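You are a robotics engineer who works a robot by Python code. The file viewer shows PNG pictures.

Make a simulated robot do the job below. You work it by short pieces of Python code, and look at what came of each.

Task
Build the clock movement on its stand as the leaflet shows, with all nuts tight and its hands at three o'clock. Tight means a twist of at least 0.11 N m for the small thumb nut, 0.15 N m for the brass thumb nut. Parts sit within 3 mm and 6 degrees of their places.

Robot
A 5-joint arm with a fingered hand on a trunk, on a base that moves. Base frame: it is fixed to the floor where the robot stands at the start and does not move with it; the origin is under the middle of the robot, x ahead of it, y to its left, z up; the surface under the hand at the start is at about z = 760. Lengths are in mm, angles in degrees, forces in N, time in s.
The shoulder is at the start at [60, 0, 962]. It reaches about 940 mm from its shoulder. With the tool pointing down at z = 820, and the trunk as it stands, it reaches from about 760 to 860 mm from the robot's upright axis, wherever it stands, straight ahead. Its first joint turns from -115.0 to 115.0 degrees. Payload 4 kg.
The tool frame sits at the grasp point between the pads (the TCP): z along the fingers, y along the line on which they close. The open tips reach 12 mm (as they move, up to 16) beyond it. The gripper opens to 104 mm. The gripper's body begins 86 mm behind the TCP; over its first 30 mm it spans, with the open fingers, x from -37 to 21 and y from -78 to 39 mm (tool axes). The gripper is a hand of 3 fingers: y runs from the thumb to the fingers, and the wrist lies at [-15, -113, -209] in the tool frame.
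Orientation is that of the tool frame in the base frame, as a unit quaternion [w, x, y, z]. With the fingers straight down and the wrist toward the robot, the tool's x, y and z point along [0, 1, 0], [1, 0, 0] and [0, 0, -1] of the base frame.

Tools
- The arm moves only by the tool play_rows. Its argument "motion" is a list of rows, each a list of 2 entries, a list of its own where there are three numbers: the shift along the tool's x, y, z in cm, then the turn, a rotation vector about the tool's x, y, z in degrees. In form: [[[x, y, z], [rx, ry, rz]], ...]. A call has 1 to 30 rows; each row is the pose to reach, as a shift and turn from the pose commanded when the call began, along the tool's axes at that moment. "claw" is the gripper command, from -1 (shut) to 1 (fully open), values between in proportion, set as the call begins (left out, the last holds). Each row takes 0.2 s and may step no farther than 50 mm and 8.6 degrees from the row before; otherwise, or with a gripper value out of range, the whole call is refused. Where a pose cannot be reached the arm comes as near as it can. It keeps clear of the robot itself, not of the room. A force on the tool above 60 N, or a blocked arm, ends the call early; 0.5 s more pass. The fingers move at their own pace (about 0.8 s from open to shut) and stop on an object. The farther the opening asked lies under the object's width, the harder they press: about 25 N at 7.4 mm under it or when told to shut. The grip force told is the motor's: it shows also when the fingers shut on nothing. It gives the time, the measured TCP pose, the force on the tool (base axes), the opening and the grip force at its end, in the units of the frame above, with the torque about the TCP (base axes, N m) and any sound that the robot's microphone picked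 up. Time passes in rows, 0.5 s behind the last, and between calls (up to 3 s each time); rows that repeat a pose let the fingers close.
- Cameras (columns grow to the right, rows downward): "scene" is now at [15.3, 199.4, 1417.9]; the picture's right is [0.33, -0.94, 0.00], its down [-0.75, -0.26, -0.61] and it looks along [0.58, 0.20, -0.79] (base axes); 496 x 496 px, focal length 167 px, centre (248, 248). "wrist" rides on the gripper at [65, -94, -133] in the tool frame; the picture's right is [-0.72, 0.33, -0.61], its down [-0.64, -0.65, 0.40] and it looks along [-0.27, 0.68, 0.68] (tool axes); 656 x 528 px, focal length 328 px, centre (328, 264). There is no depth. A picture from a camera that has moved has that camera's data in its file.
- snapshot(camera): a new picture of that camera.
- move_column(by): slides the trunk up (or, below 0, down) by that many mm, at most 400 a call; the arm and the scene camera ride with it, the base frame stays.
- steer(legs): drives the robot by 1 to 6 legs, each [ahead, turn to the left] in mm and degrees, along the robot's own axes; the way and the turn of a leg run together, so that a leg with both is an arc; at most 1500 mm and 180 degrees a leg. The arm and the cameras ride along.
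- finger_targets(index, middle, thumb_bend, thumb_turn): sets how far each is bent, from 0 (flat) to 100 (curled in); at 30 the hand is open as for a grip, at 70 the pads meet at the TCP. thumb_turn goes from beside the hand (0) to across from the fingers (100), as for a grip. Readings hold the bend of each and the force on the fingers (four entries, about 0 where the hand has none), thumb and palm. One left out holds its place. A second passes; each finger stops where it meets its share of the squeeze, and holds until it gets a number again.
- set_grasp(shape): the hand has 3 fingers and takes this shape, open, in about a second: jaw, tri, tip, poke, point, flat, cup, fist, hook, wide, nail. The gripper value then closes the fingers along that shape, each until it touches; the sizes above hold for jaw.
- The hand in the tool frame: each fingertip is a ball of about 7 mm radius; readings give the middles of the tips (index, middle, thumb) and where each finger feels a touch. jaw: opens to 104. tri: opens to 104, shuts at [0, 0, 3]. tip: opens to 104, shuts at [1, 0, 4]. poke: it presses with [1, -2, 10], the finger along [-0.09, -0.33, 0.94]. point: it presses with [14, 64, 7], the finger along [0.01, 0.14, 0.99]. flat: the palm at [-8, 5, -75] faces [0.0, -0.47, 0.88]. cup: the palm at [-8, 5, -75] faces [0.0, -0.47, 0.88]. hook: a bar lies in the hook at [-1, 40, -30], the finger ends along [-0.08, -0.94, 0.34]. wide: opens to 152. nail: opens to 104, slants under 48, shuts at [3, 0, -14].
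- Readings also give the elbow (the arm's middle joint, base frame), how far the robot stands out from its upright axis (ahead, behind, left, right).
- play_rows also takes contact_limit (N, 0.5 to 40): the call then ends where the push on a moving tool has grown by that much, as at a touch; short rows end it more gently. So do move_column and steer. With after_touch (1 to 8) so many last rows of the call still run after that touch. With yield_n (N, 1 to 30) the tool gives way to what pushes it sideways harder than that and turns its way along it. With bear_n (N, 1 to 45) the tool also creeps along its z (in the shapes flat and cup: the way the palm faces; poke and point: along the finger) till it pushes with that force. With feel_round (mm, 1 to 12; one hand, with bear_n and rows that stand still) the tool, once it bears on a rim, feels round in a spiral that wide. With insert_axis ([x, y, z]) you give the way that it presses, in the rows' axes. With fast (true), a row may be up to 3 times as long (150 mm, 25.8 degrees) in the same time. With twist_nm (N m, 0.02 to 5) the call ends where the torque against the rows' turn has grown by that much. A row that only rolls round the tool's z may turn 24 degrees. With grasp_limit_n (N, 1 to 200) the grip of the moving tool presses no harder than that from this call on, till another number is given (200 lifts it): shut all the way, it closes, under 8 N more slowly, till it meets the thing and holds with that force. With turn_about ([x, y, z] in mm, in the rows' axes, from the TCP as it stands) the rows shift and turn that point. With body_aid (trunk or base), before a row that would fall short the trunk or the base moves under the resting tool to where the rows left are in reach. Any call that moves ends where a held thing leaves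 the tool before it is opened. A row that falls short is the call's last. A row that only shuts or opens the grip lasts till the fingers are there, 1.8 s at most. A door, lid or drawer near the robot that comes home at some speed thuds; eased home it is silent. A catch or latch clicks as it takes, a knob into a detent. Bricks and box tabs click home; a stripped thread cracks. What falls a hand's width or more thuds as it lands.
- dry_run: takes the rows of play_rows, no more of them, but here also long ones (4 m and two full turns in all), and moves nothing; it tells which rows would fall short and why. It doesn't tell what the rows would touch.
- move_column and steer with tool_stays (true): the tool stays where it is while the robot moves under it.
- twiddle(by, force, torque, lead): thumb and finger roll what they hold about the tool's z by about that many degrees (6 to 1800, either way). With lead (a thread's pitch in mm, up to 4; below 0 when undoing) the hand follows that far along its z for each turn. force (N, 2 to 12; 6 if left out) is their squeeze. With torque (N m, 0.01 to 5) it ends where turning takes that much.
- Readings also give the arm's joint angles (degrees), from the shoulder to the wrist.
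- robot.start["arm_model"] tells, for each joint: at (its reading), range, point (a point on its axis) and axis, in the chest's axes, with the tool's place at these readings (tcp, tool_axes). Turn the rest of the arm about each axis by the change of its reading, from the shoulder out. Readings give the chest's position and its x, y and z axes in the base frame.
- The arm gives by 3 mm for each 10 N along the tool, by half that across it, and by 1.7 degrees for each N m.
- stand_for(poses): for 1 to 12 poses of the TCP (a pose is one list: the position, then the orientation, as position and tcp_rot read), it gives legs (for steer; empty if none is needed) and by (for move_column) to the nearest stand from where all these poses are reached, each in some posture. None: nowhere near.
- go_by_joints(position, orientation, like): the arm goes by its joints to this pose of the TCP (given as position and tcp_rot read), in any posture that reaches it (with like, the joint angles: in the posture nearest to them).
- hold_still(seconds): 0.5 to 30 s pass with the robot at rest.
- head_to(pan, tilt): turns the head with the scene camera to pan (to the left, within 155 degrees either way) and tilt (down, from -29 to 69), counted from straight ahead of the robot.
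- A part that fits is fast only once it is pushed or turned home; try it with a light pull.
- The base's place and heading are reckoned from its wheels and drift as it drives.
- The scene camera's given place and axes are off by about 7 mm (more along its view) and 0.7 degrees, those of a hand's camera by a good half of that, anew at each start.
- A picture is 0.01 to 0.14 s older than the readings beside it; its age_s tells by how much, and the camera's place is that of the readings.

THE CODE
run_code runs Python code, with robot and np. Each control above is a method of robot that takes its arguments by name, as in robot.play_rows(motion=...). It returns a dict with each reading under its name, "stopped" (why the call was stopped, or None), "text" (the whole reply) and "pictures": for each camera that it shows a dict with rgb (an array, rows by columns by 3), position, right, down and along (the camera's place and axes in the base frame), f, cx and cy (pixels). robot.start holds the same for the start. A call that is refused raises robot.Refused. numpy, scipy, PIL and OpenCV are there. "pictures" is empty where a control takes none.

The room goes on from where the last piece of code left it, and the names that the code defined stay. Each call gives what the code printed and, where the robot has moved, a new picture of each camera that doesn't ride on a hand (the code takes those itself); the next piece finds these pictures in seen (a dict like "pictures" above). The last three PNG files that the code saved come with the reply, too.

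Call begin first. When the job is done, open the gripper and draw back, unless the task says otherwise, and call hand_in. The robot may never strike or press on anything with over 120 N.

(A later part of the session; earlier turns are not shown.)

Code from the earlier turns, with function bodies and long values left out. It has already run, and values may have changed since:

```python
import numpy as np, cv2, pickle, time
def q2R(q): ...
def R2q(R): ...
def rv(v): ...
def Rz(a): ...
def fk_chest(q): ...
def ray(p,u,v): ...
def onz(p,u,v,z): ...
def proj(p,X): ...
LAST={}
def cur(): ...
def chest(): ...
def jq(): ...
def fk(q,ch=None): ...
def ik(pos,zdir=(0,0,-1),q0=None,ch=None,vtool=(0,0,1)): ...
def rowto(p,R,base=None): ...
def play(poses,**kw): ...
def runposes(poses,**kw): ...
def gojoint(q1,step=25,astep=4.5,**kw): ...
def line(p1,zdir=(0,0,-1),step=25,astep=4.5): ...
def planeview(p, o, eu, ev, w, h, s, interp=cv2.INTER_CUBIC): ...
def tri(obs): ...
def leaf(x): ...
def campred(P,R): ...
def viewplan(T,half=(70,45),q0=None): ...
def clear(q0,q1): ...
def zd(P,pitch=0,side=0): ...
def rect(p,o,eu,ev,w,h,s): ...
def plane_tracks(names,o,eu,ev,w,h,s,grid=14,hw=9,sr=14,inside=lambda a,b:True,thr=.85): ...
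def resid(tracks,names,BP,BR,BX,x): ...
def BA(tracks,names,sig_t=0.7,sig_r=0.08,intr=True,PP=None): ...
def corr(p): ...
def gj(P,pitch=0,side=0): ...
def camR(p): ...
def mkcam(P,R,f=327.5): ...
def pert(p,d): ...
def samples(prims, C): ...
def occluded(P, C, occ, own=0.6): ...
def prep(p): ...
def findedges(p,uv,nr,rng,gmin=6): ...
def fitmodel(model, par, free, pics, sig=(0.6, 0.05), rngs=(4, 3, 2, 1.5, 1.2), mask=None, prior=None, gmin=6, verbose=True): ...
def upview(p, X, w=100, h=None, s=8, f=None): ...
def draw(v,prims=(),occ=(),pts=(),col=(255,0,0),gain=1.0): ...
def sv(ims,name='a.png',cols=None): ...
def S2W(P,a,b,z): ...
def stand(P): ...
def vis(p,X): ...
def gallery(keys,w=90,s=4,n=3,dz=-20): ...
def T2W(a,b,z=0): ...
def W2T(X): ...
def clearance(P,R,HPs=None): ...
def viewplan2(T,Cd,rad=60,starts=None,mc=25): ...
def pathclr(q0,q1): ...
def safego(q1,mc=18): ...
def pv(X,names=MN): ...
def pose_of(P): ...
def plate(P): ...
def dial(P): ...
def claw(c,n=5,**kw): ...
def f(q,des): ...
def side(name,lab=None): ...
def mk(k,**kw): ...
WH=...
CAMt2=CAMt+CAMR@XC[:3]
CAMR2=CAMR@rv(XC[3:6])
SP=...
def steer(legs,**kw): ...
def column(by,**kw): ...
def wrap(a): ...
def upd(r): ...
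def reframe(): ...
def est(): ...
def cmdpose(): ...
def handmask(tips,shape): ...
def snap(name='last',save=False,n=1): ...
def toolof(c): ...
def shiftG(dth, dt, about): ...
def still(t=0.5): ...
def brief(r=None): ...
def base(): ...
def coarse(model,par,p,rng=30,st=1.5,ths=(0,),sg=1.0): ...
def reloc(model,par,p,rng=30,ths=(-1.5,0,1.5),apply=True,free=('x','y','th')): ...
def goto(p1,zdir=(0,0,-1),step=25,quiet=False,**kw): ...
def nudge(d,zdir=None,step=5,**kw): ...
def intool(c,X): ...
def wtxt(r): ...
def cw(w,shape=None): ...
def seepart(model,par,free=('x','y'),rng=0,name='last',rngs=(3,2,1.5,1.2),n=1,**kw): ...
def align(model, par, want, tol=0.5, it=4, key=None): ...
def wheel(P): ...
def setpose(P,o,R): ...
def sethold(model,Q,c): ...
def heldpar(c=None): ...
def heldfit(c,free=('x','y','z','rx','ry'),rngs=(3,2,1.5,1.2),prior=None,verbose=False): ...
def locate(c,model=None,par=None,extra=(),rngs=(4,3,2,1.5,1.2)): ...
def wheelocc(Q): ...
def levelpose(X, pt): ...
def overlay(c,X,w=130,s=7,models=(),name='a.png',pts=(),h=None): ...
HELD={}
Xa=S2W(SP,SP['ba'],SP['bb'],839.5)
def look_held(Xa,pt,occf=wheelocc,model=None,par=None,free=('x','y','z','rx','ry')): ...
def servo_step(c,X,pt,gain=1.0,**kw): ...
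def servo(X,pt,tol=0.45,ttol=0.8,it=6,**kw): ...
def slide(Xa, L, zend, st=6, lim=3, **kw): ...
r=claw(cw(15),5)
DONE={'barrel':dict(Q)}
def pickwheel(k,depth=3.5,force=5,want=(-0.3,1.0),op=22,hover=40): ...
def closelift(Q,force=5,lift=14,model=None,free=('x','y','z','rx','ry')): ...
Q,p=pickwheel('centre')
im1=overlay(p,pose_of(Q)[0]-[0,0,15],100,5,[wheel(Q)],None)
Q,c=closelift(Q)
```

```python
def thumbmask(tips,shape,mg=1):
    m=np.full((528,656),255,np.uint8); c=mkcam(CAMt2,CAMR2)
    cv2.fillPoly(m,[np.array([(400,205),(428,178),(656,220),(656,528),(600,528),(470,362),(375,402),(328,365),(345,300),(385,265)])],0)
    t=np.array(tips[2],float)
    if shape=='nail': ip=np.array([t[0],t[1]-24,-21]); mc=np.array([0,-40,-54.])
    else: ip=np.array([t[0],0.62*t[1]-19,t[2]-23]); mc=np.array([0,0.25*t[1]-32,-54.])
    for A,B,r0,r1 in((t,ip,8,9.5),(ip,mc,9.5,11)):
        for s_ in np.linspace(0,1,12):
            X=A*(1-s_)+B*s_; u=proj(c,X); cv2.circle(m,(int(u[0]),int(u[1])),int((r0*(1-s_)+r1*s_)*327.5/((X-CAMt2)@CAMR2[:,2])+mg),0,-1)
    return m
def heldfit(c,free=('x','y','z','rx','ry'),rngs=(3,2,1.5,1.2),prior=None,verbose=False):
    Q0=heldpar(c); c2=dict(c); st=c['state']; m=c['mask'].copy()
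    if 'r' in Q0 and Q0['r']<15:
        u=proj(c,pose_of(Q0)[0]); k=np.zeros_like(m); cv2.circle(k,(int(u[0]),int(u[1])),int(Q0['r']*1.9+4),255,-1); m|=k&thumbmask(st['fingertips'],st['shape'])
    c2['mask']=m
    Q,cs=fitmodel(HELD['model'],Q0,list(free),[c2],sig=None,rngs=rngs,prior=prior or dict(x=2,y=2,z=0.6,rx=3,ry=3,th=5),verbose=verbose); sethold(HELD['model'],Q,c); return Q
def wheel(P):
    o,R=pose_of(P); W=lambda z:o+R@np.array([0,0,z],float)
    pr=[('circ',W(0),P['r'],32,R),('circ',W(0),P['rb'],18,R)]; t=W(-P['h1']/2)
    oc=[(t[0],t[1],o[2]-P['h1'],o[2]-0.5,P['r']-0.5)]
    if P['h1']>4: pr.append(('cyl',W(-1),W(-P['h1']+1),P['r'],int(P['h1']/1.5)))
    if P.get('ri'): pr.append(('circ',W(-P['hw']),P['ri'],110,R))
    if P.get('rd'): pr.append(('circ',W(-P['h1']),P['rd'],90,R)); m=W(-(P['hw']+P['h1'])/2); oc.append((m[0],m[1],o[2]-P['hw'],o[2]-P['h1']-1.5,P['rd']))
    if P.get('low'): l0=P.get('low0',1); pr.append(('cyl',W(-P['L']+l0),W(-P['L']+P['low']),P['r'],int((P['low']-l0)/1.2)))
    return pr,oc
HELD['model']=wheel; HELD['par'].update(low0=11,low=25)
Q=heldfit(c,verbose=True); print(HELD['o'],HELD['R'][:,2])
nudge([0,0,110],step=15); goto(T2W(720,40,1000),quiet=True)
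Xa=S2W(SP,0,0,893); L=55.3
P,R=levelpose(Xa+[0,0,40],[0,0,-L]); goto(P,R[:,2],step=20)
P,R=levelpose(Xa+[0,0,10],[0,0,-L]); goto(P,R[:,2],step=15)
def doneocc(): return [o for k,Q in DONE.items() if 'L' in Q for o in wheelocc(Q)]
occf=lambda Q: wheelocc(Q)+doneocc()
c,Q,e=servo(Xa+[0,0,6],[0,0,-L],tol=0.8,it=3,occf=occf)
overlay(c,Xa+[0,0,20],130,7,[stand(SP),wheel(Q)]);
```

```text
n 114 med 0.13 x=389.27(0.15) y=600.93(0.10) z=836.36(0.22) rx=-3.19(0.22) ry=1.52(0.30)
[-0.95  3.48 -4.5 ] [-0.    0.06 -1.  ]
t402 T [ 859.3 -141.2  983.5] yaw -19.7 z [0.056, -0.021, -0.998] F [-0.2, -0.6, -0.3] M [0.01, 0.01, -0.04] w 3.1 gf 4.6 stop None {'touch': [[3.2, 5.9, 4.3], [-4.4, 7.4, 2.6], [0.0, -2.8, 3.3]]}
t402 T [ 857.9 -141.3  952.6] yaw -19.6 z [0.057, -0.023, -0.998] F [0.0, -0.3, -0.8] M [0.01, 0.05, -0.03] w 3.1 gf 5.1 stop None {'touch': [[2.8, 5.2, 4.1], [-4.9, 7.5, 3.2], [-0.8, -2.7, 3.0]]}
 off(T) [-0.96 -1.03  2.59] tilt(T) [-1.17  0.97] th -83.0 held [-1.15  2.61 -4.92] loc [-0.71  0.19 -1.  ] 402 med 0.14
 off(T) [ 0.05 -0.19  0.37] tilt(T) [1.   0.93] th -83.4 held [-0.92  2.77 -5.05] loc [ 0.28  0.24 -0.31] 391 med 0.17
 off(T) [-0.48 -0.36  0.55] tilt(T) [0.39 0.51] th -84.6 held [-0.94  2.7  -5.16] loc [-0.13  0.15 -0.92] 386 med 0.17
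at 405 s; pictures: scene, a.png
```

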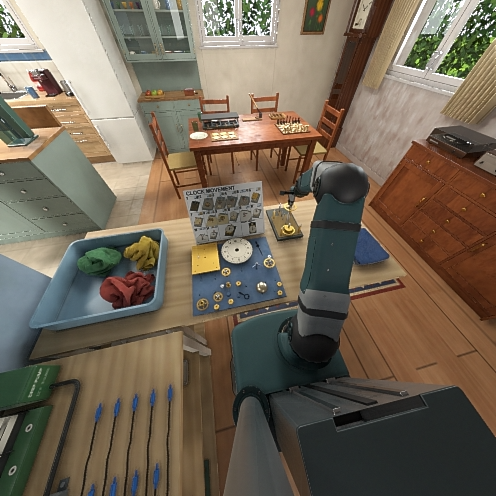

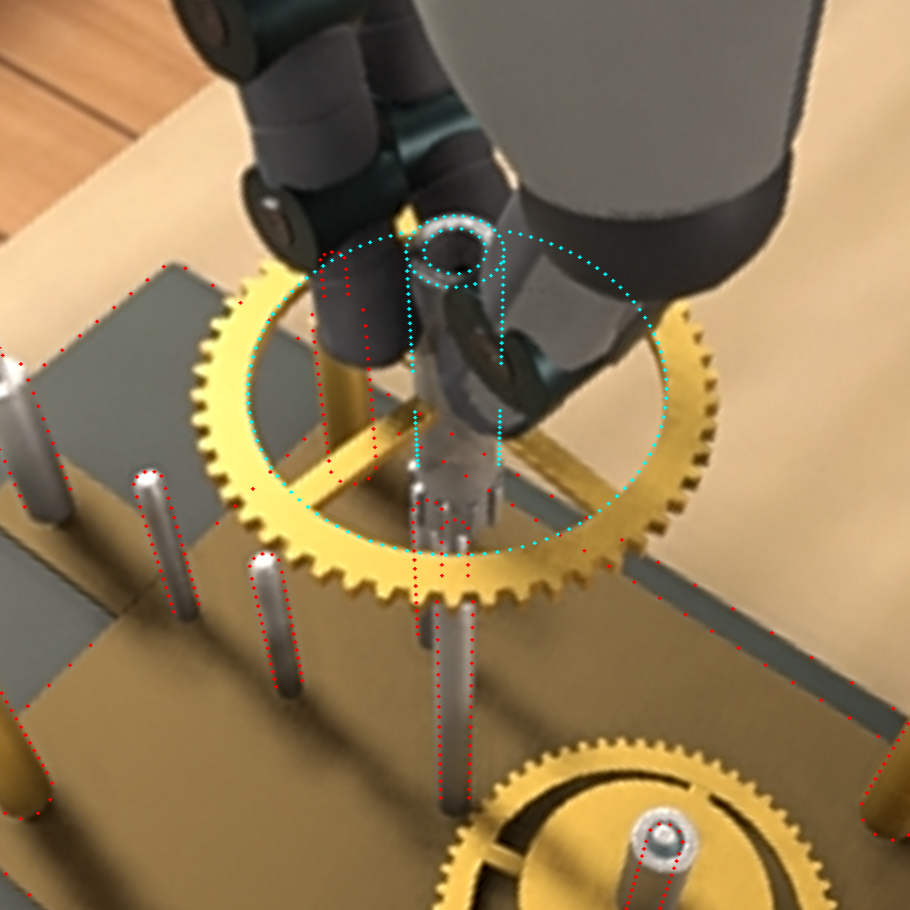

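```python
def slide(Xa,L,zend,slow=((4,-5),),st=6,lim=2.5,eng=-6,maxit=60,**kw):
    r=None
    for i in range(maxit):
        c,Q,e=look_held(Xa,[0,0,-L],**kw); o=pose_of(Q)[0]; rem=o[2]-L-zend; print('   rem %.1f'%rem,'F',LAST['mean force'])
        if rem<0.3 or (r and r['stopped']): break
        s_=st; fine=False
        for hi,lo in slow:
            if e[2]>hi: s_=min(s_,e[2]-hi+1)
            elif e[2]>lo: s_=1.2; fine=True
        d=-0.6*(e if e[2]>eng else o-Xa); d[2]=-min(s_,rem+0.3)
        if fine and e[2]>eng+4 and np.linalg.norm(e[:2])>0.7: d[2]=0
        r=nudge(d,step=1.5 if rem<st+1 else 2.5,contact_limit=lim)
    return c,Q,rem
c,Q,rem=slide(Xa,L,850,slow=((2,-2),(-13.5,-22)),eng=-24,occf=occf)
overlay(c,Xa,130,7,[stand(SP),wheel(Q)]); brief()
```

```text
off(T) [-0.61 -0.4   6.53] tilt(T) [0.45 0.58] th -84.6 held [-0.88  2.65 -5.26] loc [-0.09  0.08 -1.06] 387 med 0.17
   rem 49.5 F [0.2, -0.02, -0.8]
 off(T) [ 0.88 -0.11  0.81] tilt(T) [-0.52  0.12] th -84.6 held [-0.87  2.31 -5.37] loc [-0.09 -0.26 -0.69] 369 med 0.21
   rem 43.8 F [-0.15, 0.43, -0.84]
 off(T) [ 0.86 -0.32  1.39] tilt(T) [-0.39  0.25] th -84.6 held [-0.81  2.35 -5.37] loc [-0.01 -0.02 -0.86] 366 med 0.23
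   rem 44.4 F [0.02, -0.03, -0.59]
 off(T) [ 0.89 -0.36  1.45] tilt(T) [-0.38  0.36] th -84.6 held [-0.75  2.35 -5.39] loc [ 0.02  0.01 -0.8 ] 366 med 0.24
   rem 44.5 F [0.15, -0.29, -0.69]
 off(T) [-0.26 -0.14  2.21] tilt(T) [-0.17  0.38] th -84.6 held [-0.72  2.37 -5.45] loc [-0.03 -0.26 -0.6 ] 376 med 0.25
   rem 45.2 F [-0.17, -0.11, -0.49]
 off(T) [-0.54 -0.17  1.27] tilt(T) [-0.56  0.42] th -84.6 held [-0.82  2.37 -5.24] loc [-0.01 -0.3  -0.21] 378 med 0.19
   rem 44.3 F [-0.24, -0.05, -0.22]
 off(T) [ 0.11  0.01 -1.29] tilt(T) [-0.81 -0.05] th -84.6 held [-1.04  2.31 -5.2 ] loc [-0.49 -0.05 -0.79] 373 med 0.19
   rem 41.7 F [0.12, -0.01, -0.79]
 off(T) [ 0.08 -0.13 -2.67] tilt(T) [-0.29 -0.13] th -84.6 held [-1.05  2.7  -5.05] loc [ 0.36 -0.01 -0.91] 368 med 0.20
   rem 40.3 F [0.68, -0.01, -0.5]
 off(T) [-0.39  1.45 -8.33] tilt(T) [-0.32 -0.95] th -84.6 held [-1.28  2.79 -4.94] loc [-0.25  0.43 -0.77] 364 med 0.17
   rem 34.7 F [-0.22, 0.17, -0.82]
 off(T) [ -0.51   0.   -14.97] tilt(T) [-0.11 -0.58] th -84.6 held [-1.15  2.79 -5.01] loc [-0.22 -0.16 -0.95] 354 med 0.23
   rem 28.0 F [0.11, -0.02, -0.73]
 off(T) [ -0.42  -0.5  -16.65] tilt(T) [-0.01  0.16] th -84.6 held [-0.9   2.8  -5.07] loc [ 0.23 -0.13 -0.76] 353 med 0.17
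   rem 26.3 F [-0.2, -0.11, -0.76]
 off(T) [ -0.2   -0.71 -17.27] tilt(T) [0.   0.41] th -84.6 held [-0.82  2.79 -5.12] loc [-0.42 -0.22 -1.  ] 354 med 0.19
   rem 25.7 F [-0.16, 0.01, -0.63]
 off(T) [ -0.01   0.54 -17.74] tilt(T) [-0.11 -0.2 ] th -84.6 held [-1.01  2.79 -5.05] loc [ 0.04 -0.36 -0.31] 346 med 0.16
   rem 25.3 F [-0.21, 0.09, -0.87]
 off(T) [ -0.01   0.76 -19.07] tilt(T) [ 0.01 -0.54] th -84.6 held [-1.1   2.81 -5.05] loc [ 0.03 -0.08 -0.62] 346 med 0.18
   rem 23.9 F [0.02, 0.22, -0.73]
 off(T) [  0.32   0.89 -18.4 ] tilt(T) [-0.21 -0.96] th -84.6 held [-1.26  2.81 -4.95] loc [-0.23  0.13 -0.35] 345 med 0.15
   rem 24.6 F [-0.09, -0.1, -0.44]
 off(T) [  0.09   0.51 -18.93] tilt(T) [ 1.12 -2.03] th -84.6 held [-1.43  3.19 -4.76] loc [ 0.01  0.04 -0.27] 340 med 0.17
   rem 24.0 F [0.03, -0.05, -1.06]
 off(T) [ -0.49  -0.46 -19.06] tilt(T) [ 0.47 -1.34] th -84.6 held [-1.14  2.97 -5.07] loc [-0.21  0.06 -0.3 ] 351 med 0.18
   rem 23.9 F [-0.03, -0.17, -0.43]
 off(T) [ -0.22  -0.01 -20.61] tilt(T) [ 1.09 -1.51] th -84.7 held [-1.32  3.11 -4.89] loc [-0.09  0.13 -0.41] 339 med 0.16
   rem 22.4 F [-0.11, -0.37, -0.52]
 off(T) [ -0.26  -0.08 -22.01] tilt(T) [ 1.3  -1.52] th -84.6 held [-1.31  3.21 -4.79] loc [-0.21 -0.03 -0.61] 339 med 0.17
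   rem 21.0 F [-0.21, -0.02, -0.07]
 off(T) [ -0.42   0.69 -28.04] tilt(T) [ 2.71 -2.79] th -84.6 held [-1.54  3.46 -4.59] loc [-0.02  0.36 -0.73] 332 med 0.16
   rem 14.8 F [-0.04, 0.0, -1.09]
 off(T) [  0.07   0.34 -33.32] tilt(T) [ 1.31 -0.67] th -84.6 held [-1.12  3.17 -4.76] loc [ 0.04 -0.44 -0.7 ] 322 med 0.17
   rem 9.7 F [-0.44, -0.12, -0.35]
 off(T) [ -0.75   0.94 -39.78] tilt(T) [ 0.03 -1.01] th -84.6 held [-1.23  2.98 -4.88] loc [-0.28 -0.02 -0.61] 323 med 0.11
   rem 3.2 F [-0.04, -0.02, -0.64]
 off(T) [ -0.47   0.71 -42.79] tilt(T) [ 0.19 -0.94] th -84.6 held [-1.23  3.03 -4.79] loc [-0.31  0.07 -0.85] 314 med 0.12
   rem 0.2 F [0.19, 0.03, -0.36]
t432 T [ 859.6 -140.2  902. ] yaw -21.3 z [0.051, 0.003, -0.999] F [0.19, 0.03, -0.36] M [0.0, -0.03, -0.02] w 3.3 gf 5.2 stop None {'touch': [[3.5, 6.3, 4.4], [-4.8, 6.9, 2.9], [-2.1, -2.1, 3.3]]}
at 432 s; pictures: scene, a.png
```

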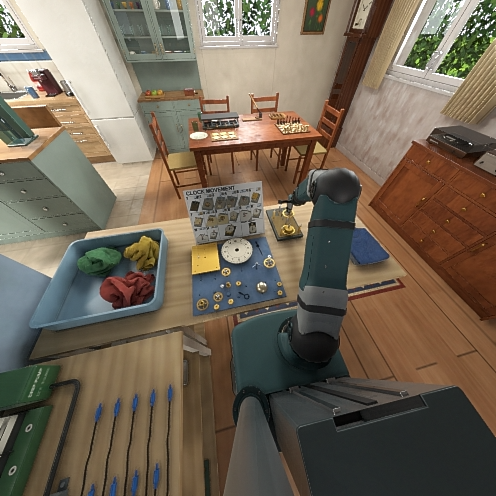

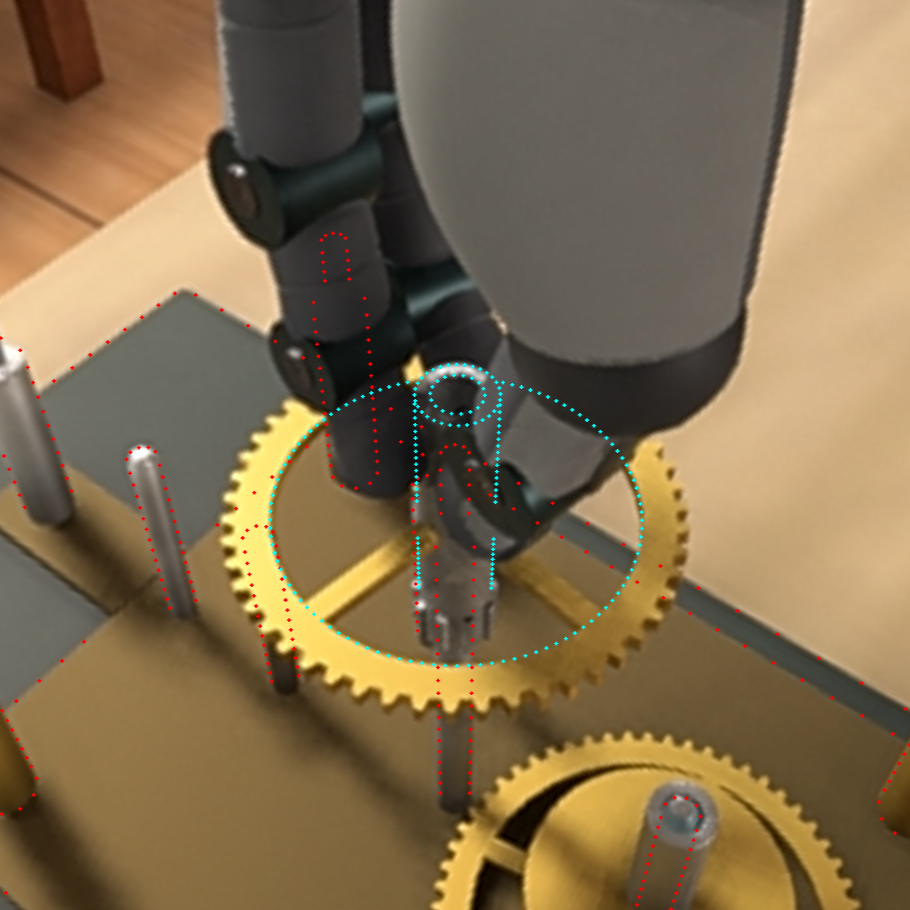

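```python
c,Q,rem=slide(Xa,L,784.0,slow=((-99,-104),),st=7,eng=-24,occf=occf)
overlay(c,Xa-[0,0,70],130,7,[stand(SP),wheel(Q)]); brief()
```

```text
off(T) [ -0.59   0.75 -42.8 ] tilt(T) [ 0.26 -1.05] th -84.6 held [-1.29  3.07 -4.75] loc [-0.32  0.12 -0.84] 321 med 0.14
   rem 66.2 F [0.0, -0.07, -0.29]
 off(T) [ -0.65   0.86 -49.67] tilt(T) [ 1.41 -1.37] th -84.6 held [-1.27  3.01 -4.81] loc [-0.15  0.11 -0.46] 314 med 0.11
   rem 59.3 F [-0.74, -0.23, -0.26]
 off(T) [ -0.46   0.76 -56.75] tilt(T) [-0.24  0.22] th -84.6 held [-0.91  3.05 -4.99] loc [-0.19  0.15 -0.26] 308 med 0.16
   rem 52.2 F [1.27, -0.31, -0.5]
 off(T) [ -0.44   0.63 -63.75] tilt(T) [ 0.49 -0.88] th -84.6 held [-1.18  3.01 -4.9 ] loc [-0.3  -0.51 -0.65] 306 med 0.13
   rem 45.2 F [0.13, -0.05, 0.0]
 off(T) [  0.19   0.55 -71.41] tilt(T) [-0.31 -0.88] th -84.6 held [-1.28  2.86 -4.83] loc [-0.14  0.31 -0.6 ] 311 med 0.13
   rem 37.6 F [0.08, -0.18, -0.31]
 off(T) [  0.01   0.29 -77.89] tilt(T) [-0.05 -0.35] th -84.6 held [-1.03  2.78 -5.09] loc [ 0.08  0.28 -0.2 ] 310 med 0.16
   rem 31.1 F [-0.38, 0.16, -0.91]
 off(T) [ -0.5    0.52 -85.35] tilt(T) [-0.03  0.53] th -84.6 held [-0.91  3.11 -4.78] loc [ 0.04  0.09 -0.55] 315 med 0.18
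   rem 23.6 F [1.11, -0.08, -0.39]
 off(T) [ -0.48   1.04 -91.89] tilt(T) [-0.39 -0.67] th -84.6 held [-1.28  3.38 -4.79] loc [-0.4   0.14 -0.96] 312 med 0.16
   rem 17.1 F [1.88, -0.42, -0.16]
 off(T) [ -0.07  -0.02 -98.66] tilt(T) [ 0.24 -0.22] th -84.6 held [-1.1   2.7  -4.87] loc [ 0.05  0.22 -0.44] 318 med 0.16
   rem 10.3 F [-1.89, 0.7, -0.6]
 off(T) [ -0.22   0.05 -98.53] tilt(T) [ 0.38 -0.14] th -84.6 held [-1.    2.72 -5.12] loc [ 0.1   0.28 -0.33] 321 med 0.23
   rem 10.5 F [-1.34, 0.5, -0.2]
 off(T) [  -0.04    0.42 -100.68] tilt(T) [-0.  -0.5] th -84.6 held [-1.11  2.61 -5.24] loc [ 0.    0.07 -0.87] 321 med 0.15
   rem 8.3 F [-0.79, -0.1, -0.24]
 off(T) [   0.02    0.44 -102.03] tilt(T) [ 0.03 -0.39] th -84.6 held [-1.06  2.66 -5.22] loc [-0.16 -0.19 -0.91] 311 med 0.12
   rem 7.0 F [0.07, 0.19, -0.56]
 off(T) [  -0.54   -0.24 -102.77] tilt(T) [0.47 0.21] th -84.6 held [-0.76  2.62 -5.45] loc [-0.01  0.38 -0.27] 319 med 0.14
   rem 6.2 F [-0.84, 1.44, 0.1]
 off(T) [  -0.71   -0.13 -104.73] tilt(T) [0.62 0.33] th -84.6 held [-0.36  2.45 -5.29] loc [ 0.26  0.71 -0.32] 317 med 0.14
   rem 4.3 F [-0.4, -0.13, -0.57]
 off(T) [  -0.32   -1.   -109.14] tilt(T) [0.35 1.08] th -84.6 held [-0.74  2.68 -4.99] loc [ 0.24  0.4  -0.65] 318 med 0.23
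   rem -0.1 F [0.01, 0.1, 0.42]
t451 T [ 859.8 -140.7  835. ] yaw -21.3 z [0.05, 0.003, -0.999] F [0.01, 0.1, 0.42] M [0.01, 0.0, 0.0] w 3.9 gf 5.3 stop None {'touch': [[2.7, 4.7, 3.7], [-4.8, 7.4, 3.5], [-1.0, -2.9, 3.7]]}
at 451 s; pictures: scene, a.png
```

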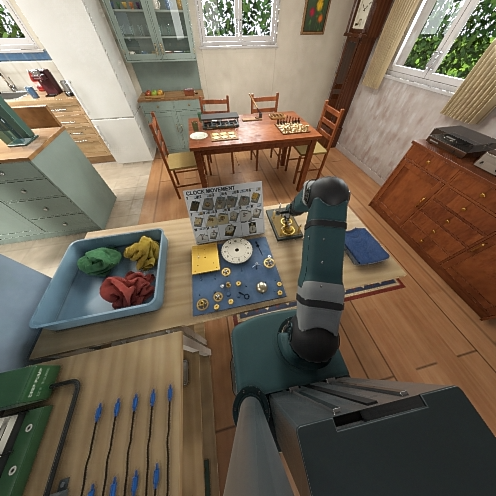

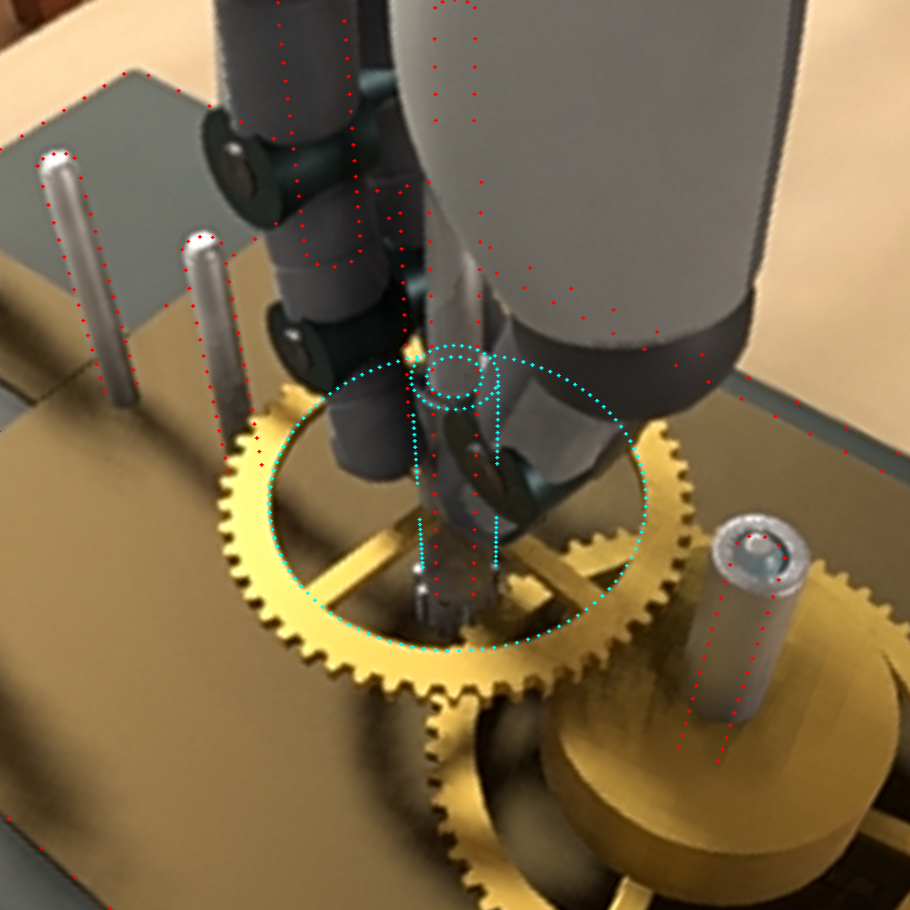

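```python
def release(k,Q,Xa,up=90,op=15,model=None,free=('x','y','z','rx','ry'),name='a.png'):
    model=model or wheel
    r=claw(cw(op),5); r=nudge([0,0,16],step=4,contact_limit=3); 
    if not r['stopped']: r=nudge([0,0,up-16],step=12,contact_limit=4)
    still(); c=snap(n=2); locate(c,extra=doneocc()+wheelocc(Q))
    Q,cs=fitmodel(model,dict(Q,rx=0,ry=0),list(free),[c],sig=None,rngs=(3,2,1.5,1.2)); print(k,'rest',W2T(pose_of(Q)[0]-Xa*[1,1,0]))
    DONE[k]=dict(Q); overlay(c,pose_of(Q)[0],150,5,[stand(SP),model(Q)],name); return Q,c
Q,c=release('centre',Q,Xa)
goto(T2W(720,-40,960),quiet=True)
WH['third'].update(low0=1,low=20)
Q,p=pickwheel('third',depth=2.0)
im1=overlay(p,pose_of(Q)[0]-[0,0,15],100,5,[wheel(Q)],None)
Q,c=closelift(Q,lift=18)
sv([im1,overlay(c,pose_of(Q)[0]-[0,0,15],100,5,[wheel(Q)],None)],'b.png')
```

```text
n 181 med 0.17 x=846.04(0.16) y=215.03(0.11) z=839.07(0.38) rx=-0.19(0.20) ry=0.14(0.23)
centre rest [ -0.32  -0.11 839.07]
Traceback (most recent call last):
  File "code52", line 12, in <module>
    Q,p=pickwheel('third',depth=2.0)
        ~~~~~~~~~^^^^^^^^^^^^^^^^^^^
  File "code48", line 4, in pickwheel
    goto(X+[0,0,110],quiet=True); goto(X+[0,0,hover],step=15,quiet=True); still()
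                                  ~~~~^^^^^^^^^^^^^^^^^^^^^^^^^^^^^^^^^^
Exception: unreachable [539.44 277.63 861.53] [  5.16  17.81 147.   -21.45  -0.07] 3.5
at 463 s; pictures: scene, a.png
```

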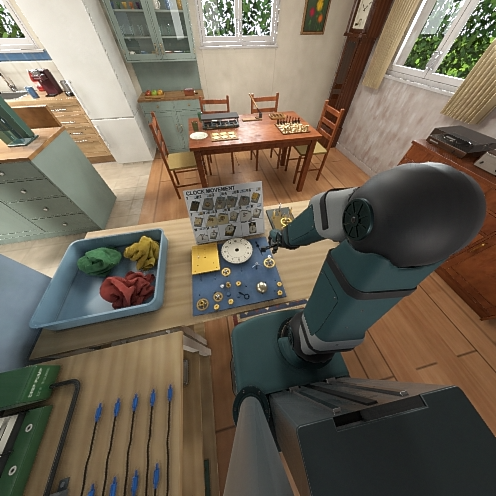

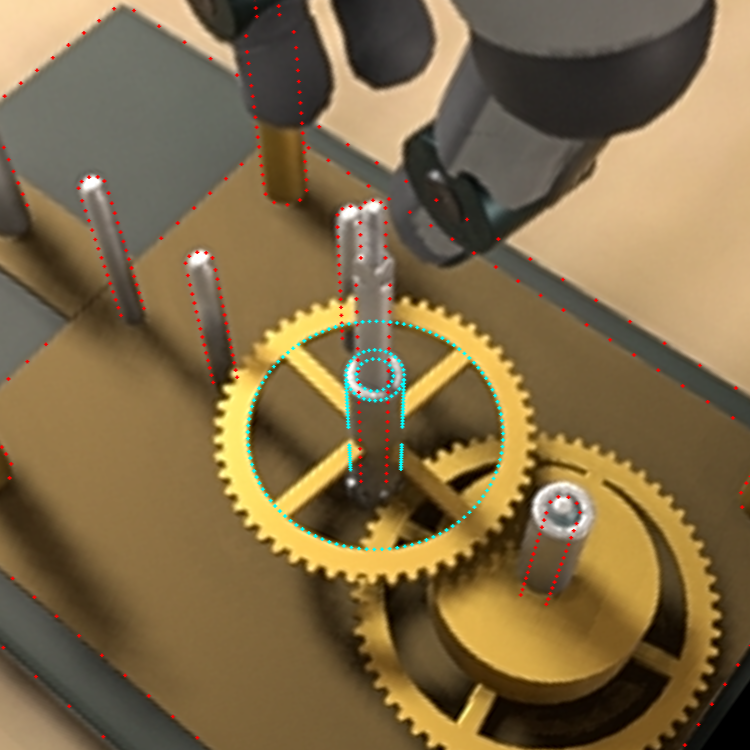

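```python
steer([[-20,0]])
Q,p=pickwheel('third',depth=2.0)
im1=overlay(p,pose_of(Q)[0]-[0,0,15],100,5,[wheel(Q)],None)
Q,c=closelift(Q,lift=18)
sv([im1,overlay(c,pose_of(Q)[0]-[0,0,15],100,5,[wheel(Q)],None)],'b.png')
```

```text
base [111.1, 119.3, 21.4] None
n 167 med 0.11 x=539.67(0.04) y=277.83(0.04)
moved [0.29 0.09 0.  ]
 part in tool [-1.08  1.01 13.81] med 0.18
 part in tool [ 0.33 -0.5  -3.32] med 0.21
 part in tool [ 0.1   1.17 -3.16] med 0.20
['ft_force: [-0.1, 0.4, -0.6]', 'mean force: [0.15, 0.03, 0.07]', 'moment: [-0.03, 0.04, -0.02]', 'grip_width: 3.7', 'grip_force: 5.4', 'shape: tri', 'bend: [69.0, 69.0, 68.0, 100.0]', 'finger forces: [2.7, 2.7, 0.0, 0.0, 3.8, 0.0]', 'fingertips: [[9.5, 6.7, 4.6], [-9.1, 9.1, 4.9], [0.0, -9.1, 3.2]]', 'touch: [[3.5, 4.7, 4.7], [-3.9, 4.7, 3.7], [-0.8, -4.1, 3.0]]']
['ft_force: [-0.5, 0.1, -0.7]', 'mean force: [0.13, 0.31, -0.37]', 'moment: [-0.01, 0.01, 0.0]', 'grip_width: 3.8', 'grip_force: 4.9', 'shape: tri', 'bend: [69.0, 69.0, 68.0, 100.0]', 'finger forces: [2.8, 2.6, 0.0, 0.0, 4.1, 0.0]', 'fingertips: [[9.5, 6.7, 4.6], [-9.1, 7.5, 3.9], [0.0, -9.1, 3.2]]', 'touch: [[4.0, 4.3, 3.7], [-3.7, 5.9, 4.2], [-1.2, -4.3, 2.8]]']
n 96 med 0.13 x=538.16(0.20) y=277.50(0.09) z=841.00(0.29) rx=-1.50(0.18) ry=2.50(0.39)
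[-0.35  0.87 -4.13] [ 0.01  0.05 -1.  ]
at 478 s; pictures: scene, b.png
```

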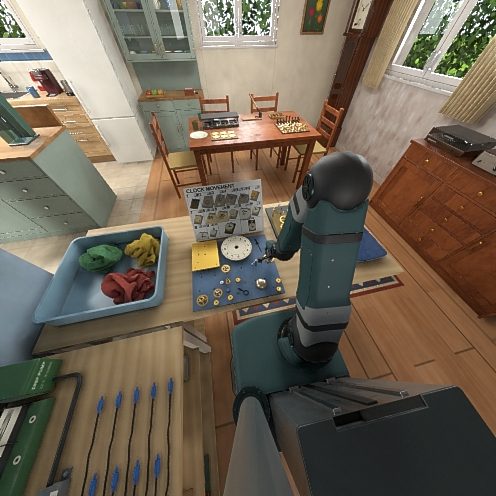

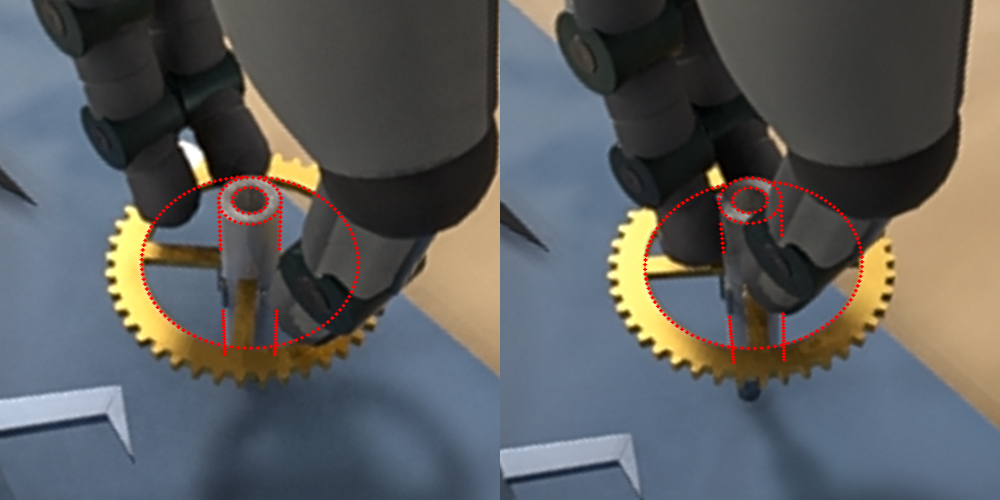

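```python
def bring(Xa,L,h0=70,via=None):
    nudge([0,0,970-cmdpose()[0][2]],step=15)
    if via is not None: goto(via,quiet=True)
    P,R=levelpose(Xa+[0,0,h0],[0,0,-L]); goto(P,R[:,2],step=20)
    c,Q,e=look_held(Xa+[0,0,h0],[0,0,-L],occf=occf)
    return c,Q,e
Xa=S2W(SP,SP['ta'],SP['tb'],839.5)
c,Q,e=bring(Xa,L)
r=servo_step(c,Xa+[0,0,30],[0,0,-L],contact_limit=3)
c,Q,e=servo(Xa+[0,0,7],[0,0,-L],tol=0.7,it=4,occf=occf)
overlay(c,Xa+[0,0,20],130,7,[stand(SP),wheel(Q)]);
```

```text
t484 T [ 892.3 -170.   958.8] yaw -21.4 z [0.045, -0.005, -0.999] F [1.2, -0.3, -1.8] M [0.02, -0.04, -0.02] w 3.4 gf 5.7 stop None {'touch': [[5.2, 3.7, 4.0], [-5.0, 5.7, 3.1], [-0.2, -4.1, 2.8]]}
 off(T) [ 2.78  0.39 -2.58] tilt(T) [-0.54  0.45] th -38.2 held [ 0.01  1.13 -3.86] loc [-0.46 -0.04 -0.21] 316 med 0.23
 off(T) [-0.7  -1.57 24.82] tilt(T) [-1.13  0.44] th -38.5 held [-0.3   0.07 -3.72] loc [ 0.18 -0.11 -0.56] 288 med 0.18
 off(T) [ 0.43 -0.51 -0.49] tilt(T) [ 0.06 -0.1 ] th -38.6 held [-0.4   0.25 -3.47] loc [ 0.36 -0.14 -0.77] 272 med 0.16
at 489 s; pictures: scene, a.png
```

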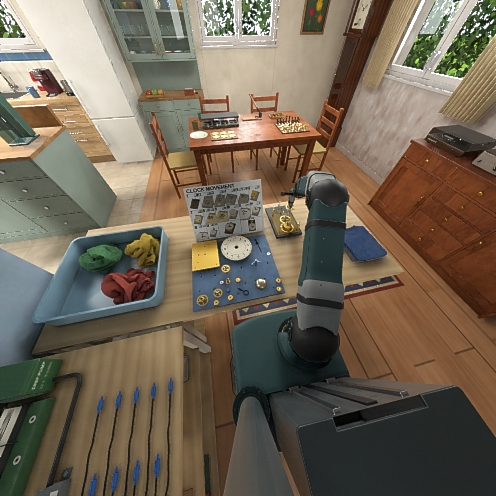

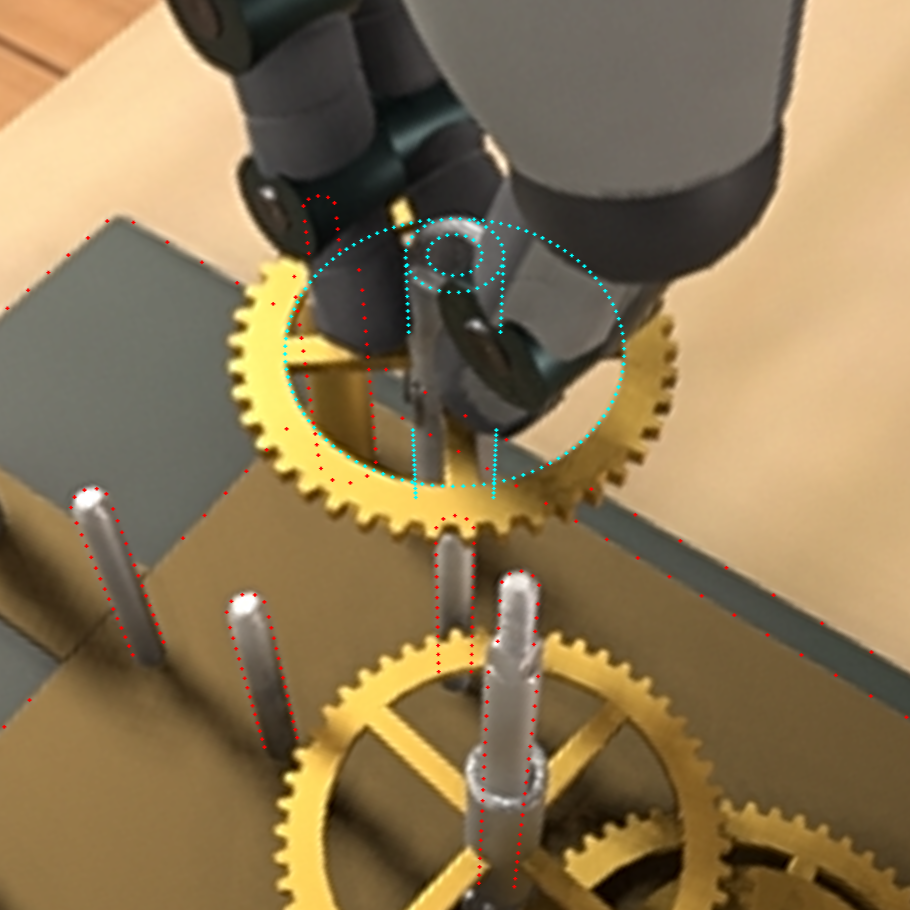

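```python
c,Q,rem=slide(Xa,L,815.0,slow=((2,-4),),st=6,eng=-6,occf=occf,maxit=22)
overlay(c,Xa,130,7,[stand(SP),wheel(Q)]); brief()
```

```text
off(T) [ 0.09 -0.04  6.74] tilt(T) [ 1.13 -0.85] th -38.6 held [-0.36  1.   -3.47] loc [ 0.3  -0.09 -0.58] 270 med 0.14
   rem 31.2 F [0.12, 0.12, -0.11]
 off(T) [-0.14 -0.39  1.52] tilt(T) [ 0.74 -0.34] th -38.6 held [-0.34  0.94 -3.53] loc [-0.2   0.09 -0.  ] 271 med 0.13
   rem 26.0 F [-0.05, -0.02, -0.6]
 off(T) [-0.25  0.38  0.05] tilt(T) [1.81 0.06] th -38.6 held [ 0.02  1.35 -3.48] loc [-0.1   0.37 -0.56] 266 med 0.12
   rem 24.5 F [0.14, 0.12, -0.78]
 off(T) [-0.34 -0.57 -1.68] tilt(T) [ 1.81 -0.03] th -38.6 held [-0.07  1.41 -3.39] loc [-0.43  0.48 -0.72] 271 med 0.13
   rem 22.8 F [-0.33, -0.13, -0.41]
 off(T) [ 0.21  1.27 -2.83] tilt(T) [ 1.29 -1.3 ] th -38.6 held [-0.52  1.12 -3.73] loc [-0.06  0.73 -0.39] 266 med 0.15
   rem 21.6 F [0.24, -0.26, -0.43]
 off(T) [ 0.43  0.61 -4.17] tilt(T) [ 1.96 -2.01] th -38.6 held [-0.55  1.24 -3.79] loc [ 0.16  0.15 -0.9 ] 268 med 0.17
   rem 20.3 F [-0.44, -0.02, -0.79]
 off(T) [ 0.58  0.61 -9.72] tilt(T) [ 1.02 -1.91] th -38.6 held [-0.59  1.17 -3.69] loc [ 0.01  0.14 -0.29] 263 med 0.16
   rem 14.7 F [0.23, -0.18, 0.03]
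 off(T) [  0.02   1.18 -16.02] tilt(T) [ 1.15 -1.24] th -38.6 held [-0.47  1.04 -3.84] loc [ 0.26  0.71 -0.66] 260 med 0.14
   rem 8.5 F [0.27, 0.39, -0.17]
 off(T) [ -0.7    0.85 -21.76] tilt(T) [ 2.03 -0.93] th -38.6 held [-0.54  1.17 -3.89] loc [-0.32  0.56 -0.73] 254 med 0.17
   rem 2.7 F [-0.19, -0.42, -0.45]
 off(T) [ -2.6    1.7  -25.53] tilt(T) [ 2.23 -1.5 ] th -38.6 held [-0.64  1.37 -3.61] loc [ 0.34  0.57 -0.76] 253 med 0.20
   rem -1.1 F [0.18, 0.03, -0.72]
t502 T [ 889.1 -169.9  867.3] yaw -21.8 z [0.023, 0.007, -1.0] F [0.18, 0.03, -0.72] M [-0.01, 0.01, -0.03] w 4.0 gf 4.7 stop None {'touch': [[4.8, 3.8, 3.2], [-5.0, 4.8, 3.9], [-0.9, -3.9, 2.4]]}
at 502 s; pictures: scene, a.png
```

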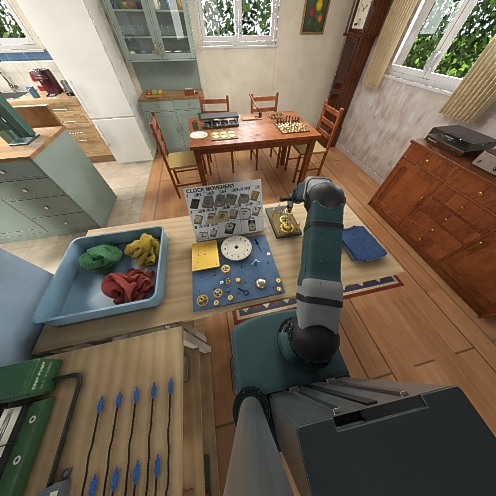

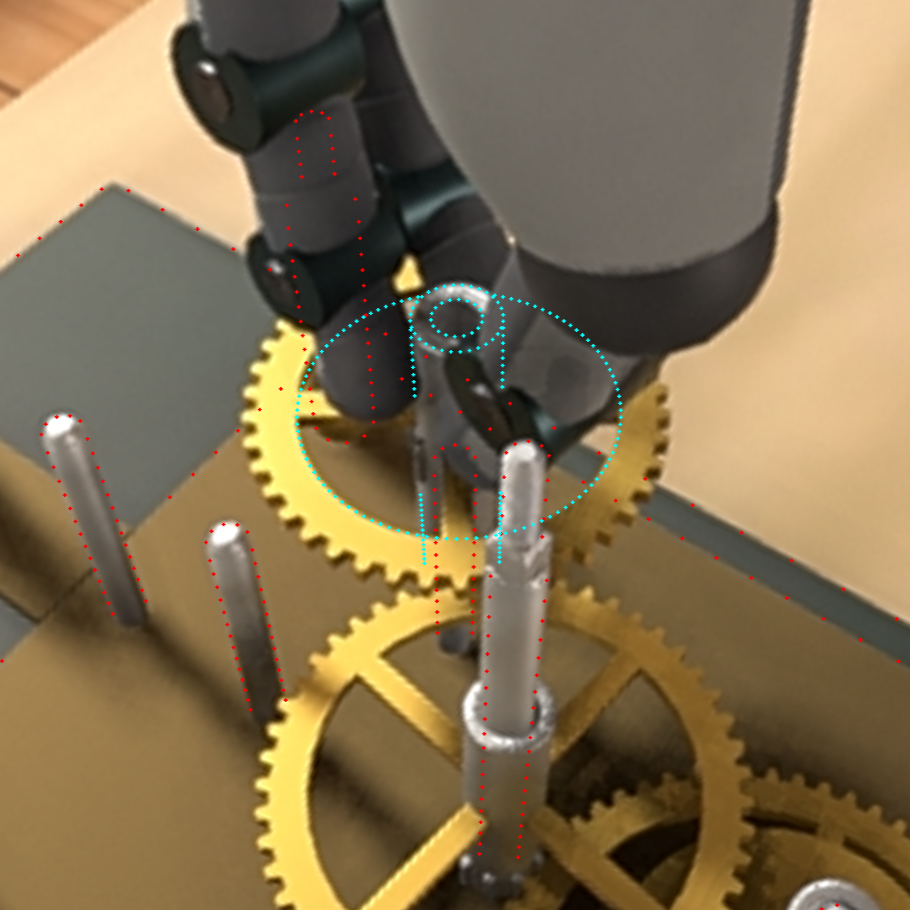

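```python
EXTRA=[(SP['x'],SP['y'],840,894,3.5)]
def heldfit(c,free=('x','y','z','rx','ry'),rngs=(3,2,1.5,1.2),prior=None,verbose=False):
    Q0=heldpar(c); c2=dict(c); st=c['state']; m=c['mask'].copy()
    if 'r' in Q0 and Q0['r']<15:
        u=proj(c,pose_of(Q0)[0]); k=np.zeros_like(m); cv2.circle(k,(int(u[0]),int(u[1])),int(Q0['r']*1.9+4),255,-1); m|=k&thumbmask(st['fingertips'],st['shape'])
    c2['mask']=m
    def mod(P):
        pr,oc=HELD['model'](P); return pr,list(oc)+EXTRA
    Q,cs=fitmodel(mod,Q0,list(free),[c2],sig=None,rngs=rngs,prior=prior or dict(x=2,y=2,z=0.6,rx=3,ry=3,th=5),verbose=verbose); sethold(HELD['model'],Q,c); return Q
c,Q,rem=slide(Xa,L,784.0,slow=(),st=5,eng=-6,occf=occf,maxit=22,free=('x','y'),lim=2)
overlay(c,Xa,130,7,[stand(SP),wheel(Q)]); brief()
```

```text
off(T) [ -2.55   1.68 -25.54] tilt(T) [ 2.22 -1.51] th -38.6 held [-0.65  1.39 -3.61] loc [ 0.38  0.56 -0.76] 251 med 0.22
   rem 29.9 F [0.17, 0.01, -0.33]
 off(T) [ -2.42   0.57 -30.67] tilt(T) [ 2.28 -1.54] th -38.6 held [-0.81  1.39 -3.62] loc [-0.14  0.7  -0.19] 250 med 0.30
   rem 24.8 F [-0.18, 0.34, -0.46]
 off(T) [ -2.28   1.63 -36.08] tilt(T) [ 2.25 -1.54] th -38.6 held [-1.01  1.62 -3.61] loc [-0.14  0.92 -0.34] 246 med 0.21
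   rem 19.4 F [0.1, -0.21, -0.28]
 off(T) [ -1.78   1.95 -40.99] tilt(T) [ 2.24 -1.58] th -38.6 held [-0.84  1.68 -3.61] loc [ 0.43  0.06 -0.65] 243 med 0.23
   rem 14.4 F [-0.03, 0.04, -0.69]
STOPPED stopped in row 3: the force on the tool changed by as much as was asked; the commanded pose now lies on the row's line, as far along as the tool got
 off(T) [ -2.51   1.58 -45.67] tilt(T) [ 2.24 -1.55] th -38.6 held [-0.78  1.69 -3.61] loc [ 0.52  0.58 -0.41] 249 med 0.23
   rem 9.8 F [0.99, 0.12, -0.35]
t509 T [ 888.8 -169.7  846. ] yaw -21.8 z [0.022, 0.008, -1.0] F [0.99, 0.12, -0.35] M [0.01, 0.03, -0.01] w 3.4 gf 5.0 stop None {'touch': [[3.6, 4.5, 3.6], [-4.7, 4.8, 4.4], [-1.0, -3.5, 3.0]]}
at 509 s; pictures: scene, a.png
```

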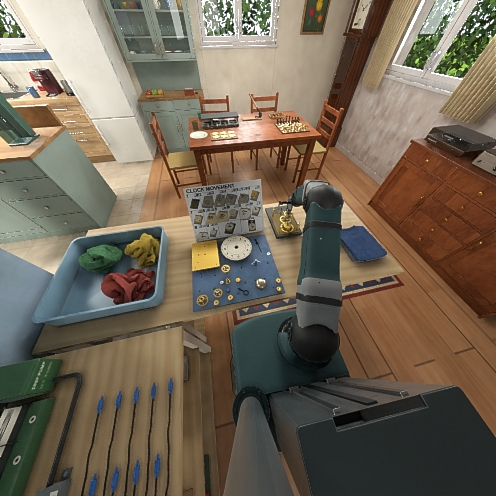

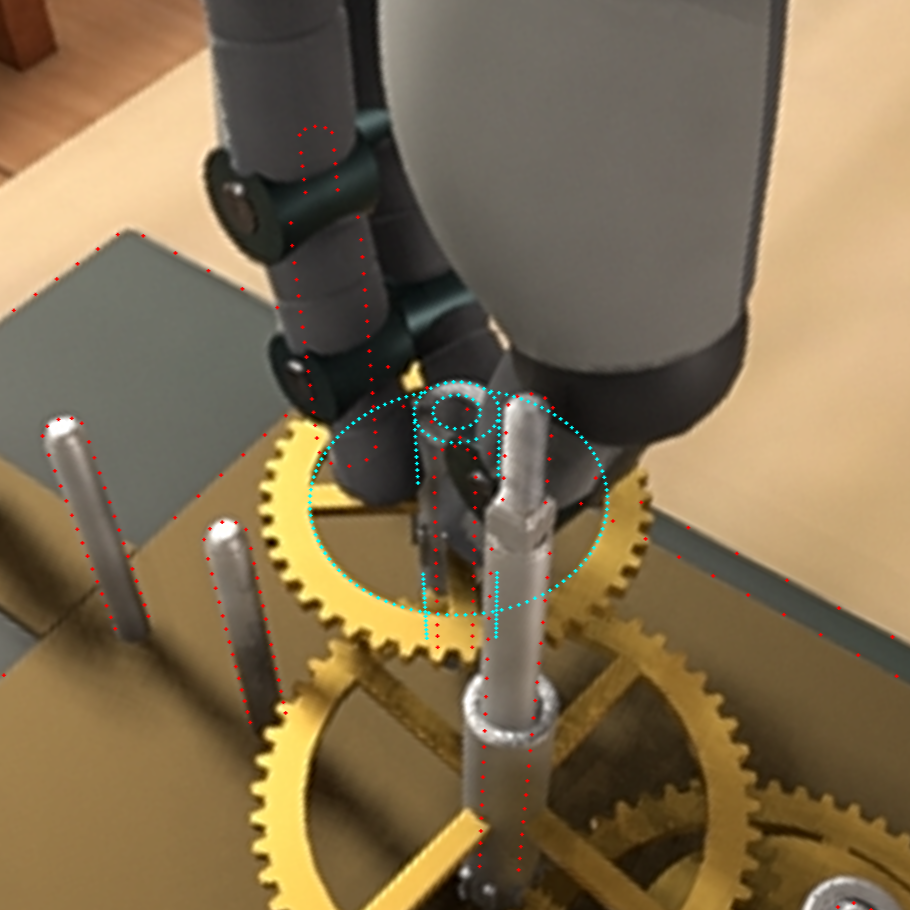

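```python
nudge([0.9,-0.3,0])
for i in range(4):
    r=nudge([0,0,-2.5],step=1.3,contact_limit=2.5)
    c,Q,e=look_held(Xa,[0,0,-L],occf=occf,free=('x','y')); rem=pose_of(Q)[0][2]-L-784; print(rem,LAST['mean force'],LAST['finger forces'])
    if r['stopped'] or rem<0.8: break
overlay(c,Xa,130,7,[stand(SP),wheel(Q)]); brief()
```

```text
off(T) [ -1.58   0.89 -48.58] tilt(T) [ 2.27 -1.54] th -38.6 held [-0.96  1.22 -3.62] loc [-0.01  0.08 -0.67] 245 med 0.22
6.853674353896054 [-0.02, -0.23, -0.26] [3.4, 4.0, 0.0, 0.0, 4.1, 0.0]
 off(T) [ -1.41   0.91 -49.97] tilt(T) [ 2.24 -1.54] th -38.6 held [-0.96  1.24 -3.62] loc [ 0.3   0.38 -0.93] 245 med 0.22
5.470062772266715 [0.19, -0.09, -0.42] [3.4, 4.0, 0.0, 0.0, 4.2, 0.0]
 off(T) [ -2.18   1.14 -52.78] tilt(T) [ 2.24 -1.52] th -38.6 held [-0.77  1.15 -3.62] loc [-0.21  0.27 -0.15] 244 med 0.27
2.660106090843101 [-0.05, 0.53, -0.33] [3.8, 4.2, 0.0, 0.0, 4.0, 0.0]
 off(T) [ -2.21   1.2  -55.63] tilt(T) [ 2.28 -1.55] th -38.6 held [-0.97  1.12 -3.62] loc [ 0.27  0.69 -0.56] 245 med 0.27
-0.19180292843054758 [0.03, 0.1, -1.03] [3.3, 4.1, 0.0, 0.1, 3.8, 0.0]
t514 T [ 889.6 -170.6  836.8] yaw -21.8 z [0.022, 0.008, -1.0] F [0.03, 0.1, -1.03] M [0.0, -0.01, -0.02] w 3.6 gf 4.8 stop None {'touch': [[4.3, 3.0, 4.2], [-5.3, 4.1, 4.4], [-1.2, -4.0, 2.5]]}
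at 514 s; pictures: scene, a.png
```

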